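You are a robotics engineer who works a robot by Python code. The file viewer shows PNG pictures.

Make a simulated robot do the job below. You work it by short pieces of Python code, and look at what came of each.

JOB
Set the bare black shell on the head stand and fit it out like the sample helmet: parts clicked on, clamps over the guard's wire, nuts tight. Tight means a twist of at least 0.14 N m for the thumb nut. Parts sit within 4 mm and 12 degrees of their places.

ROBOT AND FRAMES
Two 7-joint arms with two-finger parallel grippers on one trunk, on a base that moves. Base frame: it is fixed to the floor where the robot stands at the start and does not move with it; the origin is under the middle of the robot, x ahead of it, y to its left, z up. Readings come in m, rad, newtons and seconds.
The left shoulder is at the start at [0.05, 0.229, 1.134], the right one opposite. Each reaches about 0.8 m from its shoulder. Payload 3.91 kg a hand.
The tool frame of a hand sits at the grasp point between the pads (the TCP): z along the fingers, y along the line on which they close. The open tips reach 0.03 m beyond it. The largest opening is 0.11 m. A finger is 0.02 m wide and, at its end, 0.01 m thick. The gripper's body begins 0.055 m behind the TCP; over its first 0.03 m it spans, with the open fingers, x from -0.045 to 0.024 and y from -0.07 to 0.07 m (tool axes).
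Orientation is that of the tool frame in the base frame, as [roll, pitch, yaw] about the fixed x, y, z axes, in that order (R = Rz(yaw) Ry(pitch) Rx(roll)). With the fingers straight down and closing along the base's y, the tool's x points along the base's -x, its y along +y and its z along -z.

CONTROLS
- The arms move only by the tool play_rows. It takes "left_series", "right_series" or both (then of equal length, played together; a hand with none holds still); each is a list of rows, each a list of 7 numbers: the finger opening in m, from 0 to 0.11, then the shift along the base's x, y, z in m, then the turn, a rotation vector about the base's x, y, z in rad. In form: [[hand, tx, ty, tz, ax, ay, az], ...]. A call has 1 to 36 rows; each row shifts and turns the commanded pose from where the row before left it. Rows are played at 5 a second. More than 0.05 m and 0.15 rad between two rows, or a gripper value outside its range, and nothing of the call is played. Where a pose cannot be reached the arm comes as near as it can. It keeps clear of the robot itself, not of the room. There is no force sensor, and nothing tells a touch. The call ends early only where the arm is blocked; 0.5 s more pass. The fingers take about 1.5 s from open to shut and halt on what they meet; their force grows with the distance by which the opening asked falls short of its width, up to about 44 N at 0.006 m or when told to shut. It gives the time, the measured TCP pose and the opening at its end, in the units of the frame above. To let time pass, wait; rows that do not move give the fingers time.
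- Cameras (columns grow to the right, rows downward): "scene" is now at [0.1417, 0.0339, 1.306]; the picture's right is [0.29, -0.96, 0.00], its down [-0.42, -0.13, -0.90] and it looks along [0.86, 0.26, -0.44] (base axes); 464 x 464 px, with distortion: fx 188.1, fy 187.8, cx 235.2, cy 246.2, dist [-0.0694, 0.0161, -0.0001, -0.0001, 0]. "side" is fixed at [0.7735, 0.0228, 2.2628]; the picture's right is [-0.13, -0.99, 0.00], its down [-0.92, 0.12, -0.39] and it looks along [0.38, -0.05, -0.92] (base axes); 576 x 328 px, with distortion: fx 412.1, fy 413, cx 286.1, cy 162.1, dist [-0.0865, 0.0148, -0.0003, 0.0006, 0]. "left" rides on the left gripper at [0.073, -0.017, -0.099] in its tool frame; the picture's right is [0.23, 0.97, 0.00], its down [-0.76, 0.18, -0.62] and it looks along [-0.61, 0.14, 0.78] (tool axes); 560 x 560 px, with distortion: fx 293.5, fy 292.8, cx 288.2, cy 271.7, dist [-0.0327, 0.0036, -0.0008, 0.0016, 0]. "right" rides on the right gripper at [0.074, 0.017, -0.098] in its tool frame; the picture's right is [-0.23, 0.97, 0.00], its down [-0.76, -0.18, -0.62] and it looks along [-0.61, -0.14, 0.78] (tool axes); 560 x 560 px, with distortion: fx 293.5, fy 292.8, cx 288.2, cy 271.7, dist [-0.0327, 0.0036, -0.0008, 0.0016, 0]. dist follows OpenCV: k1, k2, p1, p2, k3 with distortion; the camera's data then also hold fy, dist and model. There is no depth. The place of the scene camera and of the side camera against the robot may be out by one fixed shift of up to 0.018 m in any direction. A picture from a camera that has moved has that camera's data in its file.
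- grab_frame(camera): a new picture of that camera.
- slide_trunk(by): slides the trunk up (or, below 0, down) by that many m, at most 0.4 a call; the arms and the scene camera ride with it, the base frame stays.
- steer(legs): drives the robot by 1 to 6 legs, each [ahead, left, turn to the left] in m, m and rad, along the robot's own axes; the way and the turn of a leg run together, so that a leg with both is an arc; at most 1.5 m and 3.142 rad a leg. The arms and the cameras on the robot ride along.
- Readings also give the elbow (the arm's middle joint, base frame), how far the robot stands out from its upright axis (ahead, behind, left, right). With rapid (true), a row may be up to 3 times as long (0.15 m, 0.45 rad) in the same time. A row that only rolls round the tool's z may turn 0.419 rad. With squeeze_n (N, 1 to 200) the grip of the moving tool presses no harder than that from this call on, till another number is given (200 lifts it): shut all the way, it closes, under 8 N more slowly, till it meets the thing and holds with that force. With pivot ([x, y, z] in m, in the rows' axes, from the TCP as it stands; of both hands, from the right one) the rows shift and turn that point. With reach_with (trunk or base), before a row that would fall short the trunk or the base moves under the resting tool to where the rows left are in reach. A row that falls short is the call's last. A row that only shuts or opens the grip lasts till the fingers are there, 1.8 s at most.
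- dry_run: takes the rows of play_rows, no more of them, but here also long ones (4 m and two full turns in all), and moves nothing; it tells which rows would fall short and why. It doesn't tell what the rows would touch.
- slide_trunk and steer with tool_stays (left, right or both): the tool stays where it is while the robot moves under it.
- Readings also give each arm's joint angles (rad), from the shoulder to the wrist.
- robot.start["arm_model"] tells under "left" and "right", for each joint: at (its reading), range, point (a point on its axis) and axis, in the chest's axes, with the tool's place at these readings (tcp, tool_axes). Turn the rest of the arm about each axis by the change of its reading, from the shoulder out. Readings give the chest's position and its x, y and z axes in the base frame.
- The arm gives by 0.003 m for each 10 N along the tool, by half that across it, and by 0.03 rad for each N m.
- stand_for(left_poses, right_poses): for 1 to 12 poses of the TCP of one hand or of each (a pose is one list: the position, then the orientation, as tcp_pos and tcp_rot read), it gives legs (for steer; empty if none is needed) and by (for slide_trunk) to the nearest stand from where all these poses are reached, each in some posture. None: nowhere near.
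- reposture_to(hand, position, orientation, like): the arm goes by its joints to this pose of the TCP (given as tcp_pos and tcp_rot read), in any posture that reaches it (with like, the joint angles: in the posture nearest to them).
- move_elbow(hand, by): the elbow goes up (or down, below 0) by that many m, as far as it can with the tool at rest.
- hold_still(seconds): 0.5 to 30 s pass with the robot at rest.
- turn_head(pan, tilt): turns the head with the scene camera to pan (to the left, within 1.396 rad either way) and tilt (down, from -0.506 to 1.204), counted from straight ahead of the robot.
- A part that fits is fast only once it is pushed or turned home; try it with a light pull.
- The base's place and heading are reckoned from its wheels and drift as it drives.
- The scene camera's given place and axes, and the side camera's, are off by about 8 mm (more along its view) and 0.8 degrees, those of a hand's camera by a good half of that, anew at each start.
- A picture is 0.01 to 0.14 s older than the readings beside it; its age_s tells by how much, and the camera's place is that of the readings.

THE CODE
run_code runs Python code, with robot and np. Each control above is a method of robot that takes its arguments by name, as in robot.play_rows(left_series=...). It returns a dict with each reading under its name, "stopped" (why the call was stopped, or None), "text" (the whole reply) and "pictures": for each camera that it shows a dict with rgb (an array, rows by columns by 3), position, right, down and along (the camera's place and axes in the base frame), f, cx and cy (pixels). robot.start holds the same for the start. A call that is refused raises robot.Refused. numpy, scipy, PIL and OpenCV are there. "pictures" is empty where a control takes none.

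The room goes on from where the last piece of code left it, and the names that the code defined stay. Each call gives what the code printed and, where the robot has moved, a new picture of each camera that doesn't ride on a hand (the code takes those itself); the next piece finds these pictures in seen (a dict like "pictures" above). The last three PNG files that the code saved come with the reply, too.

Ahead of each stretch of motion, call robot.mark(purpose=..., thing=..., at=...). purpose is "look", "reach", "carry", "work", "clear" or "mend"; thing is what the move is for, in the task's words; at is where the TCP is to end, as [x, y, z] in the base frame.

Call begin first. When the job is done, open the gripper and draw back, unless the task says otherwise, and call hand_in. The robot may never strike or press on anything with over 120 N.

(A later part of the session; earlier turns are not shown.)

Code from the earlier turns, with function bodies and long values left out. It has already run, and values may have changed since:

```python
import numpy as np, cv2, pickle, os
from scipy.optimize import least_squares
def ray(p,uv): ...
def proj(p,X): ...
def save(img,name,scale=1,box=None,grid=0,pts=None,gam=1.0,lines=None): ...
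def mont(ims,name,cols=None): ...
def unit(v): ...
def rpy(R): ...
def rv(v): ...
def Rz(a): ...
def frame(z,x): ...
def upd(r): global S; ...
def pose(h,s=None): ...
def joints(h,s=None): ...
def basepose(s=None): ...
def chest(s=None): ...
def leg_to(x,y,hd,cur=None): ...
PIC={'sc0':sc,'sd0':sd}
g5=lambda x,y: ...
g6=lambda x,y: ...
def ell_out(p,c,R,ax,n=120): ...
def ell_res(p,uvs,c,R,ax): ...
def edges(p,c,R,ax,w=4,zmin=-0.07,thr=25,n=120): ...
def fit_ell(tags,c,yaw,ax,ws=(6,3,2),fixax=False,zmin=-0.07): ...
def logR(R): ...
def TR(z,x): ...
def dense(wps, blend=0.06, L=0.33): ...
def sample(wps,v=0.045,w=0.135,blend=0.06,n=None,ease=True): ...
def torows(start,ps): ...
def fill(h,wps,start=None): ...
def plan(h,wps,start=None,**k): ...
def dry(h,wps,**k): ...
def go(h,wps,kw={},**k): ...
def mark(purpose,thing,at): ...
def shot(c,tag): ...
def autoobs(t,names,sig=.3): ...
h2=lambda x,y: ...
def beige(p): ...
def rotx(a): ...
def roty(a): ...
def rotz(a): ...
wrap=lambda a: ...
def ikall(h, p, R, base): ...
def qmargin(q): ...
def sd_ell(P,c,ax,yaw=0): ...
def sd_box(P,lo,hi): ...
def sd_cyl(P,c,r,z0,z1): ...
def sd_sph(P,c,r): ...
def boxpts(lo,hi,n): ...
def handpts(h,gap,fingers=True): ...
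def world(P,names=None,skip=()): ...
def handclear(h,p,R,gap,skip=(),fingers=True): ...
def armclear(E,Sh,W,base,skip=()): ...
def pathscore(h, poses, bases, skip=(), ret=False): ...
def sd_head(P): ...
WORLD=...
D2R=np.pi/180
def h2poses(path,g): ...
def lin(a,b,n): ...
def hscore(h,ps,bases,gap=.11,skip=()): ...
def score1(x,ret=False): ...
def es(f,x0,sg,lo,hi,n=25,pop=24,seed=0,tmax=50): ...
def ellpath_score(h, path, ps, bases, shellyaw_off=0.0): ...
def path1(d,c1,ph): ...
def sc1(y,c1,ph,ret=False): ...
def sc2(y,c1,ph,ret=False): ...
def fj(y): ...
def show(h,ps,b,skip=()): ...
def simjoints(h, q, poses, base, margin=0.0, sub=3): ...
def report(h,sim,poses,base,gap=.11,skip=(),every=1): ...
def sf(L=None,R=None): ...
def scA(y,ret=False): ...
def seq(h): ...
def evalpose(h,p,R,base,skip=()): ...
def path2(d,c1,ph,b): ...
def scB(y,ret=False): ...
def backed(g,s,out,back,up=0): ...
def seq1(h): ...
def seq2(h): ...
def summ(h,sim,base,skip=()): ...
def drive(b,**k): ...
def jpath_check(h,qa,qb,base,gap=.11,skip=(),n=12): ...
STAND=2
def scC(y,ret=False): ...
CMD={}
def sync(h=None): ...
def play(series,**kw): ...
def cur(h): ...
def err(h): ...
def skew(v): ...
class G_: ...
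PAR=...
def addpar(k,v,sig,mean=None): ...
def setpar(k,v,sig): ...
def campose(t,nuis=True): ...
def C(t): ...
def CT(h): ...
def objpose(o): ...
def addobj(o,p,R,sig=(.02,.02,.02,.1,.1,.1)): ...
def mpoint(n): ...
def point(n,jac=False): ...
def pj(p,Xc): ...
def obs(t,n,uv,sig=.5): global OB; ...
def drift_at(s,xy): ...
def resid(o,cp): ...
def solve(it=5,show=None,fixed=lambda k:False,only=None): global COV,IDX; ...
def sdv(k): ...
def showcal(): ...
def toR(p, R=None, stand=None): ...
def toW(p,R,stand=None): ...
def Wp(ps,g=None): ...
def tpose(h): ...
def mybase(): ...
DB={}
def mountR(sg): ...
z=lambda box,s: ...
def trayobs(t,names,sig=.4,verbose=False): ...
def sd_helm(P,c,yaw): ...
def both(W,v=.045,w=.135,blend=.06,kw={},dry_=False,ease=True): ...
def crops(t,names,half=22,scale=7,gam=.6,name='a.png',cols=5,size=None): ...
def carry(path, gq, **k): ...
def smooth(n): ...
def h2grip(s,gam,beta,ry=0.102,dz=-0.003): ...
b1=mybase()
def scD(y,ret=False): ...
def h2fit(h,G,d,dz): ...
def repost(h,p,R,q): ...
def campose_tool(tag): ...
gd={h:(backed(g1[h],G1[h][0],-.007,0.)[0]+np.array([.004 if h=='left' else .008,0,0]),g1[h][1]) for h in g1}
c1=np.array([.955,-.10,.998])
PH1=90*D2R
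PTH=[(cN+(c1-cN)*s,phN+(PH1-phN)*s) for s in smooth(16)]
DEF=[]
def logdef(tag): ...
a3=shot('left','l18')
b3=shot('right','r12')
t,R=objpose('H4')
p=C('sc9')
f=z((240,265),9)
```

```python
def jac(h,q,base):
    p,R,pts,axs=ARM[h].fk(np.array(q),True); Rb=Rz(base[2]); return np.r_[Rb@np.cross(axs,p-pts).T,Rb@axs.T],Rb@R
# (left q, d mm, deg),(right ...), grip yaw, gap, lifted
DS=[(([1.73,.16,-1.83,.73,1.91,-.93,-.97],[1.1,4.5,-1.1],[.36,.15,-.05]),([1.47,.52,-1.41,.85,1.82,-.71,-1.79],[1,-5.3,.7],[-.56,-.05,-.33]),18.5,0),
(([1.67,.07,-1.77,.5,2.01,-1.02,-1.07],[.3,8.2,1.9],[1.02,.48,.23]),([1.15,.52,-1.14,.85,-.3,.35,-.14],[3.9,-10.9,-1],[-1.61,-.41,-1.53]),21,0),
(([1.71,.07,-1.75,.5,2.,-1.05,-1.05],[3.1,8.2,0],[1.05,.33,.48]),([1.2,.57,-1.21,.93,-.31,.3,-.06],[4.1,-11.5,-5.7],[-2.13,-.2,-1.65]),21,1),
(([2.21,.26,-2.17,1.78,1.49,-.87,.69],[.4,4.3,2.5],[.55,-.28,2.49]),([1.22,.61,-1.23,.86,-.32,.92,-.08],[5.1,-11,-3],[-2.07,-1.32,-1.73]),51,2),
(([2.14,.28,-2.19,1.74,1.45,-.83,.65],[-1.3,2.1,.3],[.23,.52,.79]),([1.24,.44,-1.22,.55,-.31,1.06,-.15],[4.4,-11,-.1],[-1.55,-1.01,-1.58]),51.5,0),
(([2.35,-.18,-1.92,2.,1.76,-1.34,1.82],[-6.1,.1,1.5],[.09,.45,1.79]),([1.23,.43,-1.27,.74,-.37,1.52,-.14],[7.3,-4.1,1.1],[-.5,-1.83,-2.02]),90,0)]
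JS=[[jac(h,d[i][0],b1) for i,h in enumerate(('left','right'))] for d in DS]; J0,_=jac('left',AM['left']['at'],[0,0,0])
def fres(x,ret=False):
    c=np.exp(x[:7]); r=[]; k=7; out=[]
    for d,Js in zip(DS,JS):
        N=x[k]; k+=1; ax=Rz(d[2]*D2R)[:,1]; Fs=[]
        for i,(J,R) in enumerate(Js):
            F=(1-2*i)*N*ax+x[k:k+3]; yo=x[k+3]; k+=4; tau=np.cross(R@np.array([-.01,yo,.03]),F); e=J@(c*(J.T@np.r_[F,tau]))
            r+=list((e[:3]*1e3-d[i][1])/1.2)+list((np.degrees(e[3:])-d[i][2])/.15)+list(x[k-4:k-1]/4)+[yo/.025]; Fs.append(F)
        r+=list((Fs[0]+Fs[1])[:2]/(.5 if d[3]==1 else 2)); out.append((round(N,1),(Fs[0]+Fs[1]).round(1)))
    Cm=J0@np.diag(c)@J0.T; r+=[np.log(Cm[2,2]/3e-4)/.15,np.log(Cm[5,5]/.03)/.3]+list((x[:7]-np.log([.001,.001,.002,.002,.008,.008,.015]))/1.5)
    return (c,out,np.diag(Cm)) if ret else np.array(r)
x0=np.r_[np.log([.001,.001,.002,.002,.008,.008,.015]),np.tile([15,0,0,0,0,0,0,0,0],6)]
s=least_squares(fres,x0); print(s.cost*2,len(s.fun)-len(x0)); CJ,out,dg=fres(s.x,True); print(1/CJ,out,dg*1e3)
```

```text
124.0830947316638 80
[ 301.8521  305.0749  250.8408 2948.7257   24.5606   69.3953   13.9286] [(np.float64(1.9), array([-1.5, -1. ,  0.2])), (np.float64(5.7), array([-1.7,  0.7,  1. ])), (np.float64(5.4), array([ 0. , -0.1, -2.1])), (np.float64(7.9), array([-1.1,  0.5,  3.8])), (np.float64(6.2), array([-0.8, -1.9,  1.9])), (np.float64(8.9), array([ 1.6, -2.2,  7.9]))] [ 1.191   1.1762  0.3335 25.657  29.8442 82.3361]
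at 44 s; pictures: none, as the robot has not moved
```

```python
cS4,RS4=objpose('H4'); PH4=rpy(RS4)[2]; RS4=Rz(PH4)
zt=unit([-.86,-.51,0]); edge=np.array([.080,-.0865,-.004])
PIN=(edge+zt*(.024-.03)+np.array([-.0005,.0015,0]),frame(zt,[0,0,1]))   # tips 24 mm past the edge
def inS(g,c,a): return (c+Rz(a)@g[0],Rz(a)@g[1])
pg=inS(PIN,cS4,PH4); pre=(pg[0]-pg[1][:,2]*.085,pg[1])
p,R=tpose('left')
wpl=[(p+[-.025,0,0],R),(p+[-.03,.12,.04],None),(pre[0]+[-.03,.02,.03],rv(logR(pre[1]@R.T)*.8)@R),pre]
def tplan(h,wps,g=None,**k):
    W=[];p,R=tpose(h)
    for w in wps:
        p=p if w[0] is None else np.array(w[0],float); R=R if w[1] is None else w[1]; W.append(toR(p,R)+(w[2] if len(w)>2 else g,))
    return W
def tsim(h,W,base=None,q=None,skip=(),every=3,show=True,**k):
    base=mybase() if base is None else base; s,pp=plan(h,W,**k); tp=[toW(p,R) for p,R,g in pp]; sim=simjoints(h,joints(h) if q is None else q,tp,base)
    hc=[handclear(h,*tp[i],pp[i][2],skip) for i in range(len(tp))]; w=min((v,k_,i) for i,c in enumerate(hc) for k_,v in c.items())
    if show:
        if every: report(h,sim,tp,base,pp[-1][2],skip,every)
        print(h,len(tp),'rows',summ(h,sim,base,skip),'hand %.3f %s row %d'%w,'q',sim[-1][0].round(2))
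    return sim
WORLD['shell']=lambda P:sd_helm(P,cS4,PH4)
print(np.degrees(logR(pre[1]@R.T)))
Wl=tplan('left',wpl,.03); sim=tsim('left',Wl)
del WORLD['shell']
c2=np.array([1.0,.04,cS4[2]]); SP=[(cS4+(c2-cS4)*s,PH4+(np.pi-PH4)*s) for s in np.linspace(0,1,7)]
ps=[inS(PIN,*x) for x in SP]; s2=simjoints('left',sim[-1][0],ps,mybase()); report('left',s2,ps,mybase(),.01); GAPS=.01; show('left',[pre]+ps,mybase())
```

```text
[-132.2147   56.0148   85.8153]
l 0 [ 0.83 -0.1   1.01] q [ 2.35 -0.18 -1.93  2.02  1.73 -1.33  1.81] m2 0.22 e 0.000 0.00 elb [0.75 0.08 1.35] arm 0.118 self 0.005 shell -0.012
l 3 [ 0.81 -0.1   1.01] q [ 2.37 -0.18 -1.9   2.07  1.75 -1.33  1.86] m2 0.22 e 0.000 0.00 elb [0.75 0.08 1.35] arm 0.133 self 0.005 shell 0.007
l 6 [0.81 0.01 1.05] q [ 2.46  0.28 -1.97  2.36  1.72 -1.31  1.74] m4 0.15 e 0.000 0.00 elb [0.71 0.22 1.37] arm 0.152 self 0.058 shell 0.032
l 9 [0.84 0.03 1.05] q [ 2.36  0.54 -2.01  2.28  1.8  -1.19  1.69] m4 0.24 e 0.000 0.00 elb [0.7  0.29 1.33] arm 0.140 self 0.086 shell 0.018
l 12 [0.87 0.04 1.04] q [ 2.24  0.73 -2.02  2.16  1.92 -1.07  1.63] m4 0.35 e 0.000 0.00 elb [0.69 0.34 1.28] arm 0.138 self 0.106 shell 0.006
l 15 [0.89 0.06 1.04] q [ 2.1   0.88 -2.    2.05  2.09 -0.95  1.58] m4 0.47 e 0.000 0.00 elb [0.68 0.37 1.24] arm 0.109 self 0.119 shell -0.002
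l 18 [0.92 0.07 1.03] q [ 1.94  0.99 -1.94  1.94  2.32 -0.83  1.51] m5 0.54 e 0.000 0.00 elb [0.66 0.39 1.2 ] arm 0.055 self 0.127 shell -0.001
l 21 [0.95 0.08 1.03] q [ 1.73  1.06 -1.85  1.85  2.6  -0.71  1.42] m5 0.26 e 0.000 0.00 elb [0.65 0.4  1.16] arm 0.007 self 0.131 head 0.002
l 24 [0.97 0.08 1.02] q [ 1.4   1.08 -1.62  1.82  2.86 -0.57  1.34] m5 0.00 e 0.000 0.00 elb [0.65 0.41 1.11] arm -0.022 self 0.133 stand -0.027
l 27 [0.99 0.07 1.  ] q [ 0.89  0.99 -1.14  1.82  2.86 -0.41  1.42] m5 0.00 e 0.000 0.00 elb [0.64 0.39 1.03] arm -0.009 self 0.127 stand -0.011
l 28 [0.99 0.07 1.  ] q [ 0.84  0.97 -1.1   1.82  2.86 -0.39  1.42] m5 0.00 e 0.000 0.00 elb [0.64 0.39 1.02] arm -0.007 self 0.125 head -0.008
left 29 rows margin 0.00 (j5) err 0.000 0.00 clear -0.022 self 0.004 hand -0.027 stand row 24 q [ 0.84  0.97 -1.1   1.82  2.86 -0.39  1.42]
l 0 [ 1.04 -0.    1.  ] q [ 0.98  0.74 -1.22  1.68  2.8  -0.27  1.48] m5 0.07 e 0.000 0.00 elb [0.7  0.34 1.01] arm 0.004 self 0.106 stand 0.027
l 1 [1.02 0.03 1.  ] q [ 0.84  0.86 -1.14  1.9   2.79  0.05  1.45] m5 0.08 e 0.000 0.00 elb [0.66 0.37 1.  ] arm 0.032 self 0.116 stand 0.027
l 2 [1.   0.07 1.  ] q [ 0.69  0.92 -1.04  2.09  2.72  0.39  1.44] m5 0.14 e 0.000 0.00 elb [0.63 0.38 0.99] arm 0.066 self 0.122 stand 0.039
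l 3 [0.97 0.09 1.  ] q [ 0.57  0.93 -1.    2.24  2.64  0.74  1.43] m5 0.22 e 0.000 0.00 elb [0.61 0.38 0.98] arm 0.069 self 0.122 stand 0.042
l 4 [0.95 0.11 1.  ] q [ 0.5   0.85 -1.    2.32  2.54  1.1   1.37] m4 0.19 e 0.000 0.00 elb [0.61 0.36 0.95] arm 0.066 self 0.116 stand 0.047
l 5 [0.93 0.12 1.  ] q [ 0.45  0.71 -1.02  2.35  2.4   1.43  1.28] m4 0.17 e 0.000 0.00 elb [0.62 0.33 0.92] arm 0.053 self 0.102 table 0.069
l 6 [0.92 0.12 1.  ] q [ 0.45  0.53 -1.05  2.29  2.23  1.7   1.18] m4 0.22 e 0.000 0.00 elb [0.63 0.28 0.9 ] arm 0.033 self 0.084 table 0.069
l 0 ........ccccccccccccccc..ccccc...... | ........cccccccccccccccccccccc...... |  d0.41 [ 0.3  0.4 -0.2  1.8  1.7 -0.9  2.2] head -0.008
l 1 .........cccccccccc+++..ccccc+...... | .........cccccccccc+++ccccccc+...... |  d0.44 [ 0.7  0.6 -0.8  1.7  2.  -0.5  2.1] stand 0.027
l 2 .........cccccccc++#+.###+++++...... | .........cccccccc++######+++++...... |  d0.39 [ 0.9  0.9 -1.2  1.9 -0.7 -0.1 -1.4] stand 0.027
l 3 .........cc+++++..+#########+....... | .........cc++++++#+...+#####+....... |  d0.34 [ 0.5  0.8 -0.8  2.1 -0.1 -0.3 -2.2] stand 0.039
l 4 .........cc++..+############+....... | .........cc+++......++######+....... |  d0.30 [ 0.1  0.5 -0.4  2.2  0.  -0.6 -2.7] stand 0.042
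l 5 .........cc..++++++++++++++++....... | ..............+++++++++++++++....... |  d0.28 [-0.   0.2 -0.3  2.3 -0.4 -0.7 -2.6] stand 0.047
l 6 ..........cc++++++++++++++++++...... | .........ccc+++++++++++++++......... |  d0.27 [-0.1  0.  -0.4  2.3 -0.8 -0.8 -2.6] table 0.069
l 7 .........ccc+++++++++............... | .........ccc+++++++++............... |  d0.29 [ 0.   0.1 -0.6  2.3 -1.1 -1.2 -2.3] table 0.069
at 44 s; pictures: none, as the robot has not moved
```

```python
bb=mybase()
for cc,ph in(((.99,-.16),96),((1.0,-.18),96),((.975,-.17),100),((.96,-.17),95)):
    cN=np.array([*cc,.998]); P=[(c1+(cN-c1)*s,PH1+(ph*D2R-PH1)*s) for s in smooth(6)]
    for h in gd:
        ps=h2poses(P,gd[h]); sim=simjoints(h,joints(h),ps,bb); print(cc,ph,h,summ(h,sim,bb),sim[-1][0].round(2))
    cs=cN+[.002,.008,0]; a=ph*D2R+.026; pg=inS(PIN,cs,a); pre=(pg[0]-pg[1][:,2]*.045,pg[1])
    c2=np.array([1.0,-.03,cS4[2]]); ps=[pre]+[inS(PIN,cs+(c2-cs)*s,a+(np.pi-a)*s) for s in np.linspace(0,1,4)]; show('left',ps,bb)
```

```text
(0.99, -0.16) 96 left margin 0.01 (j2) err 0.000 0.00 clear 0.218 self -0.018 [ 2.27 -0.39 -1.93  1.61  1.82 -1.41  1.71]
(0.99, -0.16) 96 right margin 0.13 (j6) err 0.023 0.03 clear 0.077 self 0.064 [ 1.29  0.31 -1.26  0.38 -0.39  1.86 -0.17]
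l 0 .........cccccccccc+##.+++++++...... | .........cccccccccc+##+............. |  d0.42 [ 0.8  0.6 -1.   1.8  1.8 -0.2  2.3] stand 0.052
l 1 ..........ccccccccc+#++++c+++++..... | ..........ccccccccc+#++............. |  d0.45 [ 0.9  0.5 -1.1  1.6  1.7 -0.2  2.4] table 0.067
l 2 ..........cc+c..c+++########++...... | ..........cc+cc.....+++#####++...... |  d0.35 [ 0.8  0.7 -1.2  2.1 -0.4 -0.6 -1.7] table 0.068
l 3 ...........c+###############+++..... | .........ccc+##########++++......... |  d0.30 [ 0.   0.1 -0.6  2.2 -0.7 -0.8 -2.5] table 0.068
l 4 .........cccc+##++c................. | .........cccc+##++c................. |  d0.32 [ 0.2  0.1 -0.9  2.2 -1.2 -1.5 -2.2] table 0.069
(1.0, -0.18) 96 left margin 0.00 (j2) err 0.000 0.00 clear 0.219 self -0.017 [ 2.09 -0.4  -1.84  1.5   1.67 -1.58  1.69]
(1.0, -0.18) 96 right margin 0.00 (j4) err 0.021 0.08 clear 0.077 self 0.056 [ 1.35  0.18 -1.28  0.03 -0.42  2.01 -0.24]
l 0 ..........ccccccccc+##++++c++++..... | ..........ccccccccc+##+..+.......... |  d0.43 [ 0.8  0.6 -1.   1.7  1.7 -0.2  2.4] table 0.067
l 1 ..........ccccccccc+##+++c++#++..... | ..........ccccccccc+##+.+c.......... |  d0.46 [ 1.7  0.4 -2.2  1.6 -1.3 -0.6 -0.1] table 0.067
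l 2 ..........ccc..ccc++#########++..... | ..........cccc......+++######++..... |  d0.36 [ 1.   0.7 -1.4  2.  -0.5 -0.7 -1.6] table 0.068
l 3 ..........cc+####+++########+++..... | .........ccc+####+++###+++.......... |  d0.31 [ 0.1  0.1 -0.6  2.2 -0.7 -0.8 -2.5] table 0.068
l 4 .........cccc+##++c................. | .........cccc+##++c................. |  d0.32 [ 0.2  0.1 -0.9  2.2 -1.2 -1.5 -2.2] table 0.069
(0.975, -0.17) 100 left margin 0.00 (j2) err 0.000 0.00 clear 0.219 self -0.019 [ 2.04 -0.4  -1.77  1.54  1.64 -1.69  1.81]
(0.975, -0.17) 100 right margin 0.07 (j6) err 0.017 0.05 clear 0.077 self 0.064 [ 1.29  0.31 -1.28  0.38 -0.4   1.91 -0.18]
l 0 ..........cccccccc++.#####+##+...... | ..........cccccccc++#.####+#++...... |  d0.39 [ 0.8  0.7 -1.1  1.9  0.3 -0.1 -2.4] table 0.067
l 1 ..........ccccccccc.+##+++++#++..... | ..........ccccccccc+#.#++++++++..... |  d0.42 [ 0.9  0.6 -1.2  1.8  0.1 -0.1 -2.2] table 0.067
l 2 ..........cc+..++++#########++...... | ..........cc.......++++#####++...... |  d0.34 [ 0.8  0.7 -1.3  2.1 -0.5 -0.8 -1.7] table 0.068
l 3 ..........cc+#############+++++..... | .........ccc+##########+++.......... |  d0.30 [ 0.   0.1 -0.6  2.3 -0.7 -0.9 -2.5] table 0.068
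l 4 .........cccc+##++c................. | .........cccc+##++c................. |  d0.32 [ 0.2  0.1 -0.9  2.2 -1.2 -1.5 -2.2] table 0.069
(0.96, -0.17) 95 left margin 0.00 (j2) err 0.000 0.00 clear 0.219 self -0.021 [ 2.26 -0.4  -1.86  1.67  1.8  -1.47  1.79]
(0.96, -0.17) 95 right margin 0.16 (j6) err 0.000 0.00 clear 0.077 self 0.076 [ 1.26  0.38 -1.28  0.48 -0.37  1.84 -0.18]
l 0 .........ccccccccc++######++#+...... | .........ccccccccc++##.++++++....... |  d0.40 [ 0.8  0.7 -1.1  1.9  1.6 -0.1  2.5] stand 0.062
l 1 ..........ccccccccc+#+#+++++#++..... | ..........ccccccccc+###++++++....... |  d0.42 [ 0.9  0.6 -1.2  1.7 -1.8  0.1 -0.3] table 0.067
l 2 ..........cc++.++++#########++...... | ..........cc++......+++#####++...... |  d0.34 [ 0.8  0.7 -1.2  2.1 -0.5 -0.7 -1.7] table 0.068
l 3 ...........c+++++++++++++++++++..... | .........ccc+++++++++++++++......... |  d0.29 [ 0.   0.1 -0.6  2.3 -0.7 -0.8 -2.5] table 0.068
l 4 .........cccc+##++c................. | .........cccc+##++c................. |  d0.32 [ 0.2  0.1 -0.9  2.2 -1.2 -1.5 -2.2] table 0.069
at 44 s; pictures: none, as the robot has not moved
```

```python
def handwire(h,s):
    p,R=toW(*pose(h,s['S']),stand=s['stand']); L=[]
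    def box(lo,hi):
        c=np.array([[x,y,z_] for x in(lo[0],hi[0]) for y in(lo[1],hi[1]) for z_ in(lo[2],hi[2])])
        for i in range(8):
            for j in range(i):
                if bin(i^j).count('1')==1: L.append(p+c[[i,j]]@R.T)
    box([-.045,-.07,-.085],[.024,.07,-.055]); return p,R,L
ims=[]
for t,h,half in(('sc7','left',35),('sc7','right',45),('sc6','right',45),('sc8','right',45),('sd5','right',35),('sd6','right',35),('sd4','left',35),('sc2','left',45)):
    p,R,L=handwire(h,PIC[t]); c=proj(C(t),p-R[:,2]*.08); ims.append(save(PIC[t],None,400/2/half,np.r_[c-half,c+half].round(),gam=.6,lines=[proj(C(t),l) for l in L]))
mont(ims,'a.png',4)
```

```text
at 44 s; pictures: a.png
```

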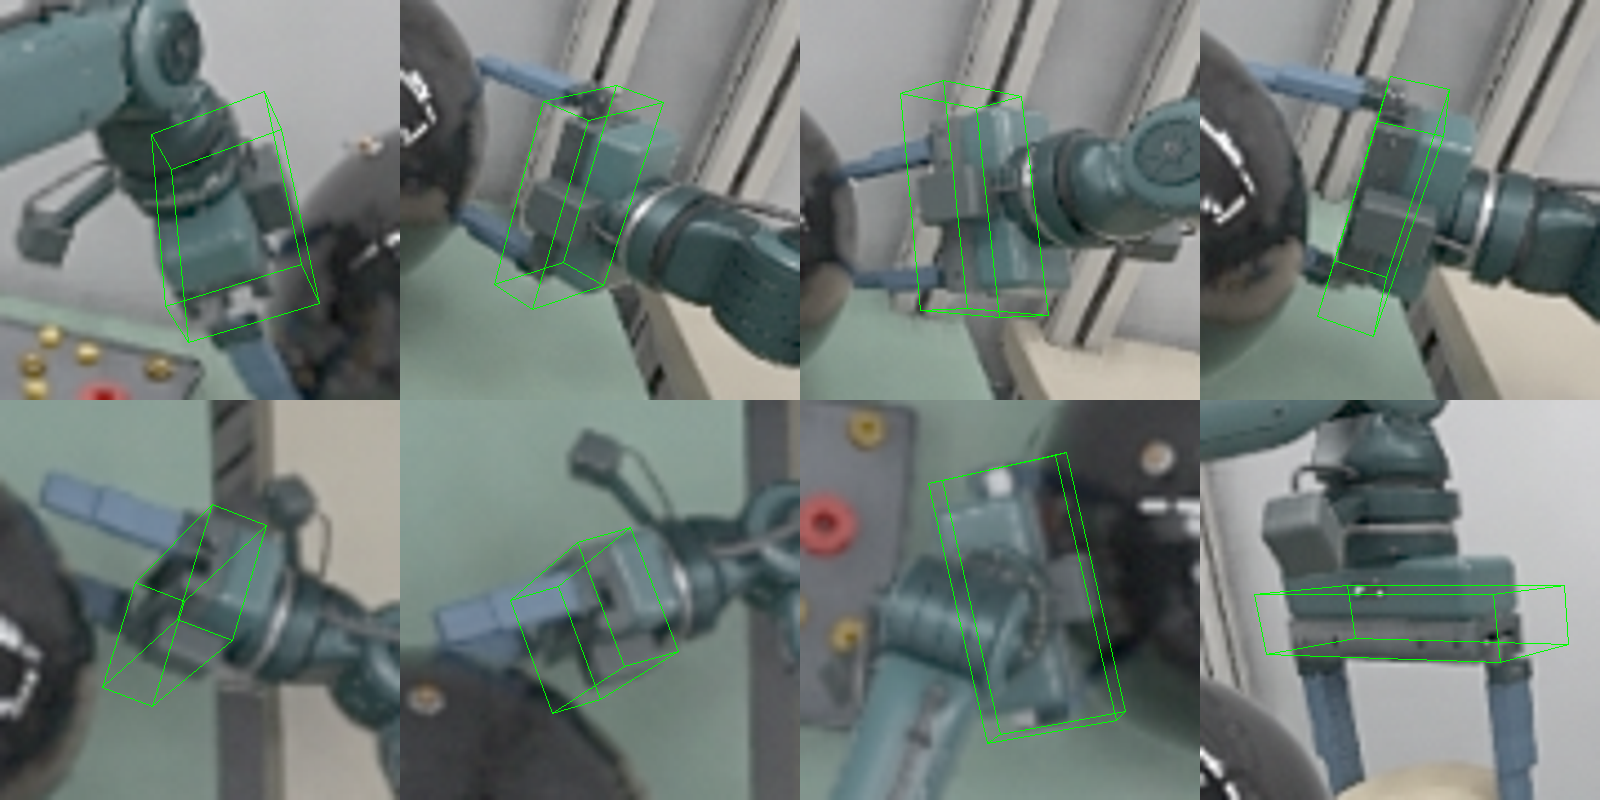

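```python
def handpts(h,gap,fingers=True):
    w=max(.061,gap/2+.016); a=boxpts([-.024,-w,-.102],[.024,w,-.055],(3,7,3)); b=boxpts([-.045,-.022,-.097],[-.03,.022,-.057],(2,3,3)); c=np.array([[-.034,s*.042,zz] for s in(1,-1) for zz in(-.057,-.097)])
    P=[np.c_[x,np.zeros(len(x))] for x in(a,b,c)]; cy=-.017 if h=='left' else .017
    P.append(np.array([[.081,cy,-.108,.021],[.055,cy*.7,-.12,.012],[.07,cy,-.138,.012],[0,0,-.115,.033],[0,0,-.14,.034],[0,0,-.165,.036],[0,0,-.19,.045]]))
    if fingers:
        for s in(1,-1):
            f=boxpts([-.01,gap/2,-.055],[.01,gap/2+.0105,.03],(2,2,7)); f[:,1]+=np.where((f[:,2]<.005)&(f[:,1]>gap/2+.001),.004,0); f[:,1]*=s; P.append(np.c_[f,np.zeros(len(f))])
    return np.concatenate(P)
bN=np.array([.468,-.19,bb[2],bb[3]]); cs=cS4+np.r_[bN[:2]-bb[:2],0]; print(cs)
edge=np.array([.080,-.0865,-.009])
for xs in(-1,):
    PIN=(edge+zt*(.024-.03)+np.array([-.0005,.0015,0]),frame(zt,[0,0,xs])); pg=inS(PIN,cs,PH4); pre=(pg[0]-pg[1][:,2]*.05,pg[1])
    for c2 in([1.0,-.04],[1.02,-.08]):
        c2=np.array([*c2,cS4[2]]); ps=[pre]+[inS(PIN,cs+(c2-cs)*s,PH4+(np.pi-PH4)*s) for s in np.linspace(0,1,5)]; show('left',ps,bN)
p,R=tpose('left'); p=p+np.r_[bN[:2]-bb[:2],0]; print(np.degrees(logR(pre[1]@R.T)))
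```

```text
[ 0.9194 -0.1717  0.9997]
l 0 .........ccccccc+++###+.+##+++...... | .........ccccccc+++##########+...... |  d0.42 [ 0.9  0.9 -1.1  1.8 -0.4  0.3  1.5] table 0.012
l 1 .........cccccccc++###..##++++...... | .........cccccccc++##########+...... |  d0.44 [ 1.   0.7 -1.2  1.7 -0.3  0.3  1.4] table 0.012
l 2 .........cc++++++###########++...... | .........cc+++++++..+.######++...... |  d0.37 [ 0.7  0.8 -1.   2.  -0.1 -0.2  1.1] table 0.012
l 3 .........cc+################+....... | .........cc+++......++######+....... |  d0.32 [ 0.  -0.  -0.1  2.2  0.5 -0.7 -0.4] table 0.012
l 4 .........ccc################++...... | ...........c+###########++++........ |  d0.30 [-0.   0.  -0.3  2.2 -0.5 -0.7  0.4] table 0.012
l 5 .........ccc+#######+++............. | .........ccc+#######+++............. |  d0.32 [ 0.1  0.1 -0.6  2.2 -1.1 -1.1  0.9] table 0.012
l 0 .........ccccccc+++###+.+##+++...... | .........ccccccc+++##########+...... |  d0.42 [ 0.9  0.9 -1.1  1.8 -0.4  0.3  1.5] table 0.012
l 1 .........cccccccc++###..##++++...... | .........cccccccc++##########+...... |  d0.44 [ 1.   0.7 -1.2  1.7 -0.3  0.3  1.4] table 0.012
l 2 .........cc++++++###########++...... | .........cc+++++++.+..######++...... |  d0.38 [ 0.7  0.8 -1.   1.9 -0.2 -0.2  1.2] table 0.012
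l 3 .........ccc################++...... | .........ccc+......+++######++...... |  d0.33 [ 0.2  0.4 -0.5  2.1 -0.1 -0.6  0.5] table 0.012
l 4 .........ccc+###############++...... | ...........c+##########+++.......... |  d0.32 [ 0.1  0.1 -0.4  2.2 -0.7 -0.8  0.6] table 0.012
l 5 ..........ccc####+++++.........+.... | ..........ccc####+++++.........+.... |  d0.35 [ 0.2  0.1 -0.7  2.1 -1.1 -1.3  1. ] table 0.012
[-47.5387 -46.6262 -62.2203]
at 44 s; pictures: none, as the robot has not moved
```

```python
def drive(b,**k):
    global STAND
    P,Q=toR(np.array([b[0],b[1],0]),Rz(b[2])); b0=basepose(); leg=leg_to(P[0],P[1],np.arctan2(Q[1,0],Q[0,0]))
    r=upd(robot.steer(legs=[leg],**k)); b1_=basepose(); Qr=Rz(b1_[2]-b0[2])
    for h in CMD:
        if k.get('tool_stays') in(h,'both'): continue
        p,R=CMD[h]; CMD[h]=(Qr@(p-np.r_[b0[:2],0])+np.r_[b1_[:2],0],Qr@R)
    if r.get('stopped'): sync()
    old=STAND; STAND+=1; DB[STAND]=b1_[:2].copy(); d0=drift_at(old,DB[STAND]) if ('dr',old) in PAR else np.zeros(3)
    setpar(('dr',STAND),d0,[.008,.008,.012]); print('leg',np.round(leg,3),'base',mybase(),'stand',STAND); return r
mark('carry','bare black shell',toR(tpose('right')[0]+np.r_[bN[:2]-bb[:2],0]))
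drive(bN)
for h in CMD: err(h)
a3=shot('left','l19'); b3=shot('right','r13'); shot('side','sd7')
mont([save(x,None,1.3,(0,0,560,380),gam=.7) for x in(a3,b3)],'a.png',2)
```

```text
leg [-0.048 -0.074  0.   ] base [ 0.4699 -0.1945  0.145   1.14  ] stand 3
left at [ 0.7924 -0.1856  1.0137] meas-cmd mm [-7.5  0.8  1.6] deg [0.33 0.35 1.41] gap 0.1099 q [ 2.35 -0.18 -1.92  2.    1.76 -1.34  1.82] elb [ 0.71 -0.    1.35] cz 1.14
right at [ 1.0432 -0.2035  0.9946] meas-cmd mm [ 6.3 -5.6  1.8] deg [-0.37 -1.66 -2.48] gap 0.1098 q [ 1.23  0.43 -1.27  0.74 -0.37  1.52 -0.14] elb [ 0.83 -0.49  1.05] cz 1.14
at 48 s; pictures: scene, side, a.png
```

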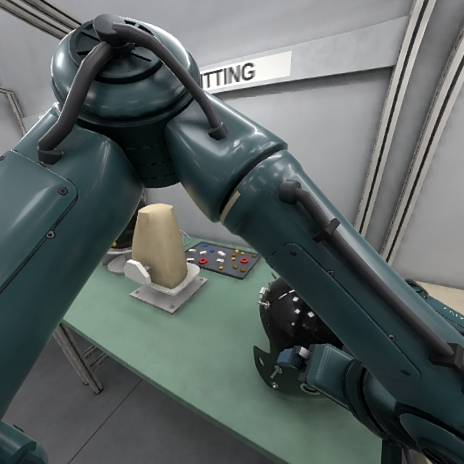

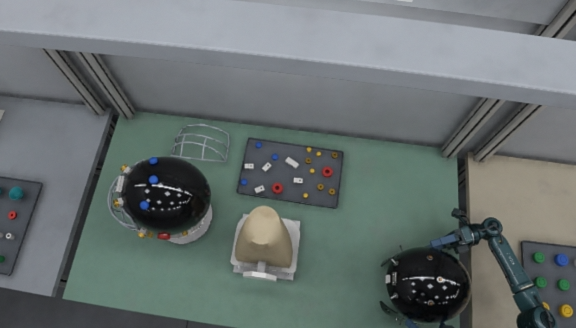

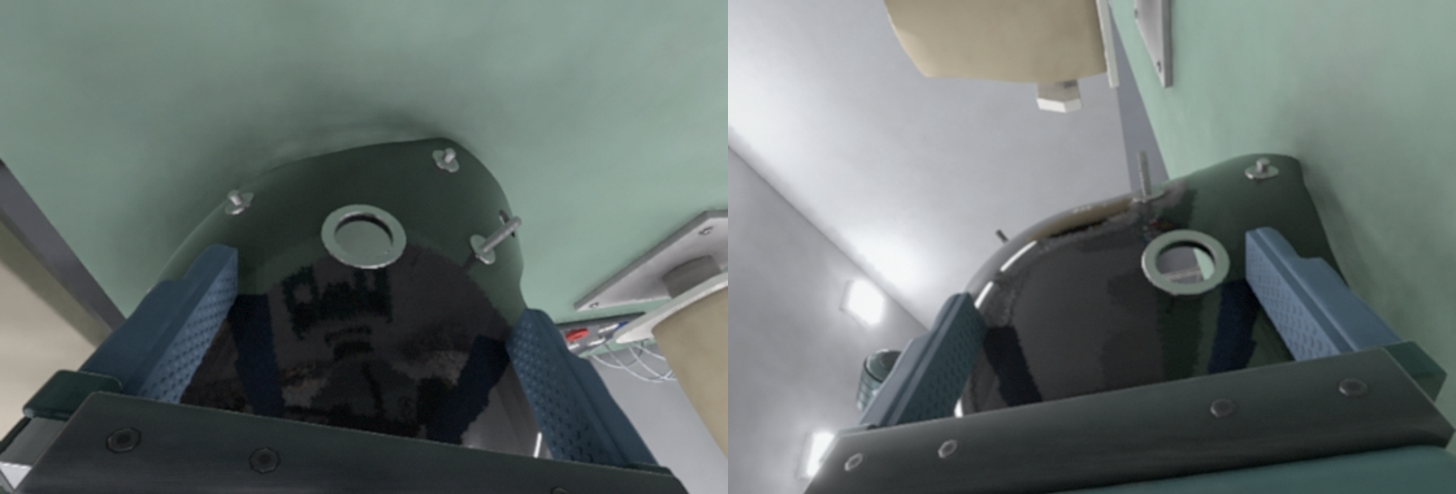

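```python
shot('scene','sc10')
addobj('H5',cS4+np.r_[mybase()[:2]-bb[:2],0],Rz(PH4),(.03,.03,.003,.01,.01,.2))
f=z((0,0),1.3)
for n,xy in{'ear+':(363,237),'snB+':(239,203),'snF+':(445,161),'bS+':(483,250),'bSt+':(517,222)}.items(): obs('l19','H5:'+n,f(*xy),1.2)
for n,xy in{'ear-':(1185-728,263),'snF-':(1262-728,171),'bS-':(1143-728,194),'bSt-':(1141-728,152)}.items(): obs('r13','H5:'+n,f(*xy),1.2)
solve(3,show=[]); trayobs('sc10',['B1','B2','R1','R2','Y1','Y2','Y4','N1','N3','N4','C4','BU','C2'],verbose=True); solve(3,show=['sc10','l19','r13'])
cs,R=objpose('H5'); PH5=rpy(R)[2]; print(cs,np.degrees(PH5),PAR['dr',3],mybase())
WORLD['shell']=lambda P:sd_helm(P,cs,PH5)
pg=inS(PIN,cs,PH5); pre=(pg[0]-pg[1][:,2]*.075+[0,0,.006],pg[1])
p,R=tpose('left'); w=logR(pre[1]@R.T)
wpl=[(p+[-.028,0,0],R,.11),(p+[-.03,.13,.04],rv(w*.15)@R,.08),(np.array([.88,.03,1.03]),rv(w*.6)@R,.04),(pre[0],pre[1],.03)]
Wl=tplan('left',wpl); sim=tsim('left',Wl,every=2)
p,R=tpose('right'); Wr=tplan('right',[(p+[.025,-.005,0],R,.11),(p+[.04,-.10,.02],Rz(-.2)@R,.07),(np.array([1.03,-.36,1.02]),Rz(-.55)@R,.03)]); simr=tsim('right',Wr,every=2)
```

```text
B1 [0.2 0.5] B2 [0.2 0.5] R1 [0.4 0.4] R2 [0.3 0.2] Y1 [0.2 0.5] Y2 [0.3 0.5] Y4 [0.4 0.3] N1 [0.3 0.3] N3 [0.4 0.5] N4 [0.4 0.4] C4 [0.4 0.4] BU [0.3 0.4] C2 [0.1 0.5] l19 5 rms 0.42 worst H5:ear+ [ 0.4 -0.4] | nuis [-0.2 -0.1  0. ] [-0.   -0.02  0.  ]
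r13 4 rms 1.14 worst H5:bS- [2.  0.4] | nuis [-0.1 -0.1  0.2] [ 0. -0. -0.]
sc10 13 rms 0.10 worst Y1 [ 0.1 -0.1] | nuis [-0.  -0.1 -0. ] [ 0.04 -0.    0.01]
[ 0.9213 -0.1702  1.0004] 91.40200790882653 [0.0018 0.0014 0.0052] [ 0.47   -0.1916  0.1432  1.14  ]
l 0 [ 0.78 -0.18  1.01] q [ 2.37 -0.18 -1.89  2.08  1.75 -1.33  1.87] m2 0.22 e 0.000 0.00 elb [ 0.71 -0.    1.35] arm 0.134 self 0.005 shell 0.008
l 2 [ 0.77 -0.1   1.04] q [ 2.47  0.17 -1.95  2.42  1.55 -1.24  1.87] m4 0.09 e 0.000 0.00 elb [0.68 0.1  1.38] arm 0.159 self 0.045 shell 0.021
l 4 [ 0.8  -0.03  1.05] q [ 2.44  0.58 -2.11  2.51  1.22 -1.1   1.6 ] m4 0.00 e 0.022 0.04 elb [0.64 0.22 1.34] arm 0.162 self 0.086 shell 0.030
l 6 [ 0.84 -0.    1.04] q [ 2.27  0.98 -2.22  2.51  0.82 -0.85  1.32] m4 0.00 e 0.015 0.02 elb [0.6  0.31 1.25] arm 0.171 self 0.127 shell 0.025
l 8 [0.88 0.02 1.03] q [ 2.13  1.21 -2.28  2.41  0.55 -0.46  1.17] m4 0.10 e 0.000 0.00 elb [0.56 0.34 1.19] arm 0.177 self 0.141 shell 0.029
l 10 [0.91 0.01 1.02] q [ 1.7   1.21 -1.97  2.2   0.18 -0.12  1.31] m4 0.31 e 0.000 0.00 elb [0.57 0.34 1.15] arm 0.121 self 0.140 shell 0.013
l 12 [ 0.94 -0.01  1.  ] q [ 1.15  1.08 -1.45  1.95  0.06  0.2   1.23] m4 0.57 e 0.000 0.00 elb [0.6  0.32 1.08] arm 0.087 self 0.133 shell -0.006
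l 14 [ 0.96 -0.02  1.  ] q [ 1.05  0.98 -1.36  1.79  0.07  0.37  1.14] m4 0.72 e 0.000 0.00 elb [0.62 0.31 1.05] arm 0.060 self 0.125 shell -0.011
left 15 rows margin 0.00 (j4) err 0.023 0.04 clear 0.060 self 0.005 hand -0.011 shell row 14 q [ 1.05  0.98 -1.36  1.79  0.07  0.37  1.14]
r 0 [ 1.06 -0.2   0.99] q [ 1.27  0.29 -1.28  0.46 -0.36  1.69 -0.16] m6 0.32 e 0.000 0.00 elb [ 0.85 -0.44  1.06] arm 0.068 self 0.068 shell 0.005
r 2 [ 1.07 -0.28  1.01] q [ 1.23  0.58 -1.23  0.75 -0.33  1.53 -0.1 ] m6 0.48 e 0.000 0.00 elb [ 0.83 -0.53  1.06] arm 0.093 self 0.094 shell 0.040
r 4 [ 1.05 -0.34  1.02] q [ 1.09  0.94 -1.17  1.23 -0.26  1.18 -0.07] m6 0.83 e 0.000 0.00 elb [ 0.76 -0.62  1.06] arm 0.102 self 0.123 shell 0.056
r 6 [ 1.03 -0.36  1.02] q [ 1.01  1.09 -1.14  1.42 -0.2   1.02 -0.09] m6 0.99 e 0.000 0.00 elb [ 0.73 -0.66  1.06] arm 0.104 self 0.134 shell 0.064
right 7 rows margin 0.32 (j6) err 0.000 0.00 clear 0.068 self 0.068 hand 0.012 shell row 0 q [ 1.01  1.09 -1.14  1.42 -0.2   1.02 -0.09]
at 48 s; pictures: none, as the robot has not moved
```

```python
from scipy.spatial import cKDTree
def shellcloud():
    P=[]
    for zz in np.arange(-.118,.1265,.003):
        k=np.sqrt(max(0,1-(zz/(.1265 if zz>0 else .165))**2))
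        for a in np.arange(-np.pi,np.pi,.003/max(.02,.12*k)):
            kk=k
            if zz<0: kk=k+(1.0-k)*np.clip((100*D2R-abs(a))/(45*D2R),0,1)
            x,y=.1298*kk*np.cos(a),.1125*kk*np.sin(a); az=abs(np.degrees(np.arctan2(y,x)))
            if zz>-.055:
                if az<47 and zz<.027-.012*(az/47)**4: continue
            elif az<np.interp(zz,[-.118,-.09,-.061],[45,30,24]): continue
            P.append((x,y,zz))
    P=np.array(P); P=np.r_[P,P*(1-.004/np.linalg.norm(P,axis=1))[:,None]]
    for s in(1,-1):
        for a,b in(('bS','bSt'),('bT','bTt'),('snB','snBt'),('snF','snFt'),('vS','vSt')):
            A,Bq=PAR['m',a]*[1,s,1],PAR['m',b]*[1,s,1]; P=np.r_[P,A+(Bq-A)*np.linspace(0,1.05,8)[:,None]]
    P=np.r_[P,boxpts([.118,-.016,.04],[.136,.016,.056],(4,8,4)),boxpts([.105,-.022,.063],[.116,.022,.076],(3,10,3))]
    return P
SCL=shellcloud(); SKD=cKDTree(SCL)
def sd_shell(P,c,yaw):
    R=Rz(yaw) if np.ndim(yaw)==0 else yaw; return SKD.query((P-c)@R)[0]-.001
WORLD['shell']=lambda P:sd_shell(P,cs,PH5)
print('at grip',handclear('left',*pg,.03,fingers=False))
p,R=tpose('left'); w=logR(pre[1]@R.T)
wpl=[(p+[-.026,0,0],R,.11),(np.array([.785,-.09,1.06]),rv([0,.2,0])@R,.09),(np.array([.885,.025,1.06]),rv([0,.15,0])@rv(w*.3)@R,.05),(np.array([.925,.02,1.02]),rv(w*.8)@R,.03),(pre[0],pre[1],.03)]
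Wl=tplan('left',wpl); sim=tsim('left',Wl,every=2)
```

```text
at grip {'table': 0.01240416970777571, 'wall': 0.41137390633359505, 'sample': 0.4103192468106848, 'stand': 0.10429672348475029, 'head': 0.12395783929210193, 'post': 0.45135708921336637, 'shell': 0.002916483183069506}
l 0 [ 0.78 -0.18  1.01] q [ 2.37 -0.17 -1.89  2.07  1.76 -1.33  1.86] m2 0.23 e 0.000 0.00 elb [0.71 0.   1.35] arm 0.133 self 0.005 shell 0.007
l 2 [ 0.79 -0.1   1.05] q [ 2.38  0.18 -1.91  2.19  1.83 -1.36  1.56] m4 0.33 e 0.000 0.00 elb [0.7  0.11 1.36] arm 0.132 self 0.047 shell 0.011
l 4 [ 0.84 -0.03  1.06] q [ 2.37  0.55 -2.02  2.29  1.58 -1.23  1.32] m4 0.23 e 0.000 0.00 elb [0.66 0.22 1.33] arm 0.140 self 0.087 shell 0.010
l 6 [0.88 0.02 1.06] q [ 2.31  0.86 -2.12  2.3   1.32 -1.    1.07] m4 0.22 e 0.000 0.00 elb [0.62 0.29 1.28] arm 0.145 self 0.117 shell 0.020
l 8 [0.9  0.02 1.05] q [ 2.2   1.04 -2.15  2.31  1.09 -0.73  0.96] m4 0.21 e 0.000 0.00 elb [0.59 0.32 1.23] arm 0.148 self 0.130 shell 0.022
l 10 [0.91 0.02 1.04] q [ 2.05  1.15 -2.16  2.27  0.85 -0.41  0.92] m4 0.24 e 0.000 0.00 elb [0.58 0.33 1.2 ] arm 0.152 self 0.137 shell 0.019
l 12 [0.92 0.02 1.02] q [ 1.74  1.2  -1.99  2.15  0.58 -0.07  0.94] m4 0.36 e 0.000 0.00 elb [0.57 0.34 1.15] arm 0.108 self 0.140 shell 0.019
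l 14 [ 0.95 -0.    1.01] q [ 1.37  1.09 -1.71  1.94  0.52  0.24  0.83] m4 0.58 e 0.000 0.00 elb [0.61 0.33 1.11] arm 0.081 self 0.133 shell 0.015
l 16 [ 0.96 -0.02  1.  ] q [ 1.3   0.98 -1.68  1.79  0.51  0.41  0.79] m4 0.72 e 0.000 0.00 elb [0.63 0.31 1.09] arm 0.060 self 0.126 table 0.018
left 17 rows margin 0.21 (j4) err 0.000 0.00 clear 0.060 self 0.005 hand 0.000 shell row 3 q [ 1.3   0.98 -1.68  1.79  0.51  0.41  0.79]
at 48 s; pictures: none, as the robot has not moved
```

```python
wpl=[(p+[-.028,0,0],R,.11),(np.array([.775,-.08,1.055]),rv([0,.15,0])@R,.08),(np.array([.81,0.0,1.06]),rv([0,.2,0])@rv(w*.1)@R,.06),(np.array([.885,.035,1.06]),rv([0,.15,0])@rv(w*.3)@R,.04),(np.array([.925,.02,1.02]),rv(w*.8)@R,.03),(pre[0],pre[1],.03)]
Wl=tplan('left',wpl); sim=tsim('left',Wl,every=0)
s_,pp=plan('left',Wl); print([round(handclear('left',*toW(x[0],x[1]),x[2])['shell'],3) for x in pp])
print(robot.dry_run(left_series=torows(s_,pp))['text'])
```

```text
left 18 rows margin 0.17 (j4) err 0.000 0.00 clear 0.060 self 0.005 hand 0.013 shell row 1 q [ 1.32  0.98 -1.7   1.79  0.54  0.42  0.76]
[0.015, 0.013, 0.015, 0.022, 0.032, 0.035, 0.033, 0.029, 0.029, 0.026, 0.023, 0.021, 0.02, 0.02, 0.017, 0.015, 0.018, 0.02]
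every row is in reach
at 48 s; pictures: scene, side
```

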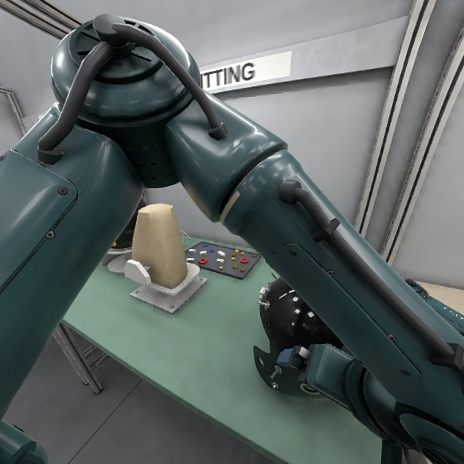

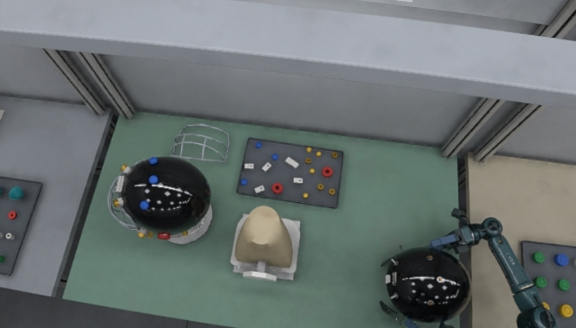

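```python
def both2(W,v=.045,w=.135,blend=.06,kw={}):
    ser={h:torows(*plan(h,W[h],v=v,w=w,blend=blend)) for h in W}; n=max(len(x) for x in ser.values())
    for h in ser: ser[h]+=[[ser[h][-1][0],0,0,0,0,0,0]]*(n-len(ser[h]))
    r=play(ser,**kw)
    for h in W: err(h)
    return r
mark('reach','bare black shell',toR(pg[0]))
both2({'left':Wl,'right':Wr})
a=shot('left','l20'); s=shot('scene','sc11'); shot('side','sd8'); shot('right','r14')
def ptsof(t,o,names): return [proj(C(t),point(o+':'+n)) for n in names]
NM=['jaw+','jaw-','notch+','notch-','bS-','bSt-','bT+','bT-','bTt+','bTt-','hook','ear+','ear-']
save(a,'a.png',2.4,(0,0,560,400),gam=.55,grid=20,pts=ptsof('l20','H5',NM))
save(s,'b.png',7,(200,240,400,420),gam=.55,grid=10,pts=ptsof('sc11','H5',NM))
```

```text
left at [ 0.9624 -0.0235  0.996 ] meas-cmd mm [ 1.5  0.9 -1.4] deg [ 0.01 -0.62 -0.04] gap 0.0307 q [ 1.31  0.98 -1.7   1.78  0.55  0.42  0.74] elb [0.63 0.31 1.09] cz 1.1403
right at [ 1.0252 -0.3652  1.0206] meas-cmd mm [-2.5 -0.4  0.6] deg [-0.11  0.18 -0.47] gap 0.0302 q [ 0.99  1.09 -1.11  1.43 -0.22  1.01 -0.08] elb [ 0.72 -0.66  1.06] cz 1.1403
at 52 s; pictures: scene, side, a.png, b.png
```

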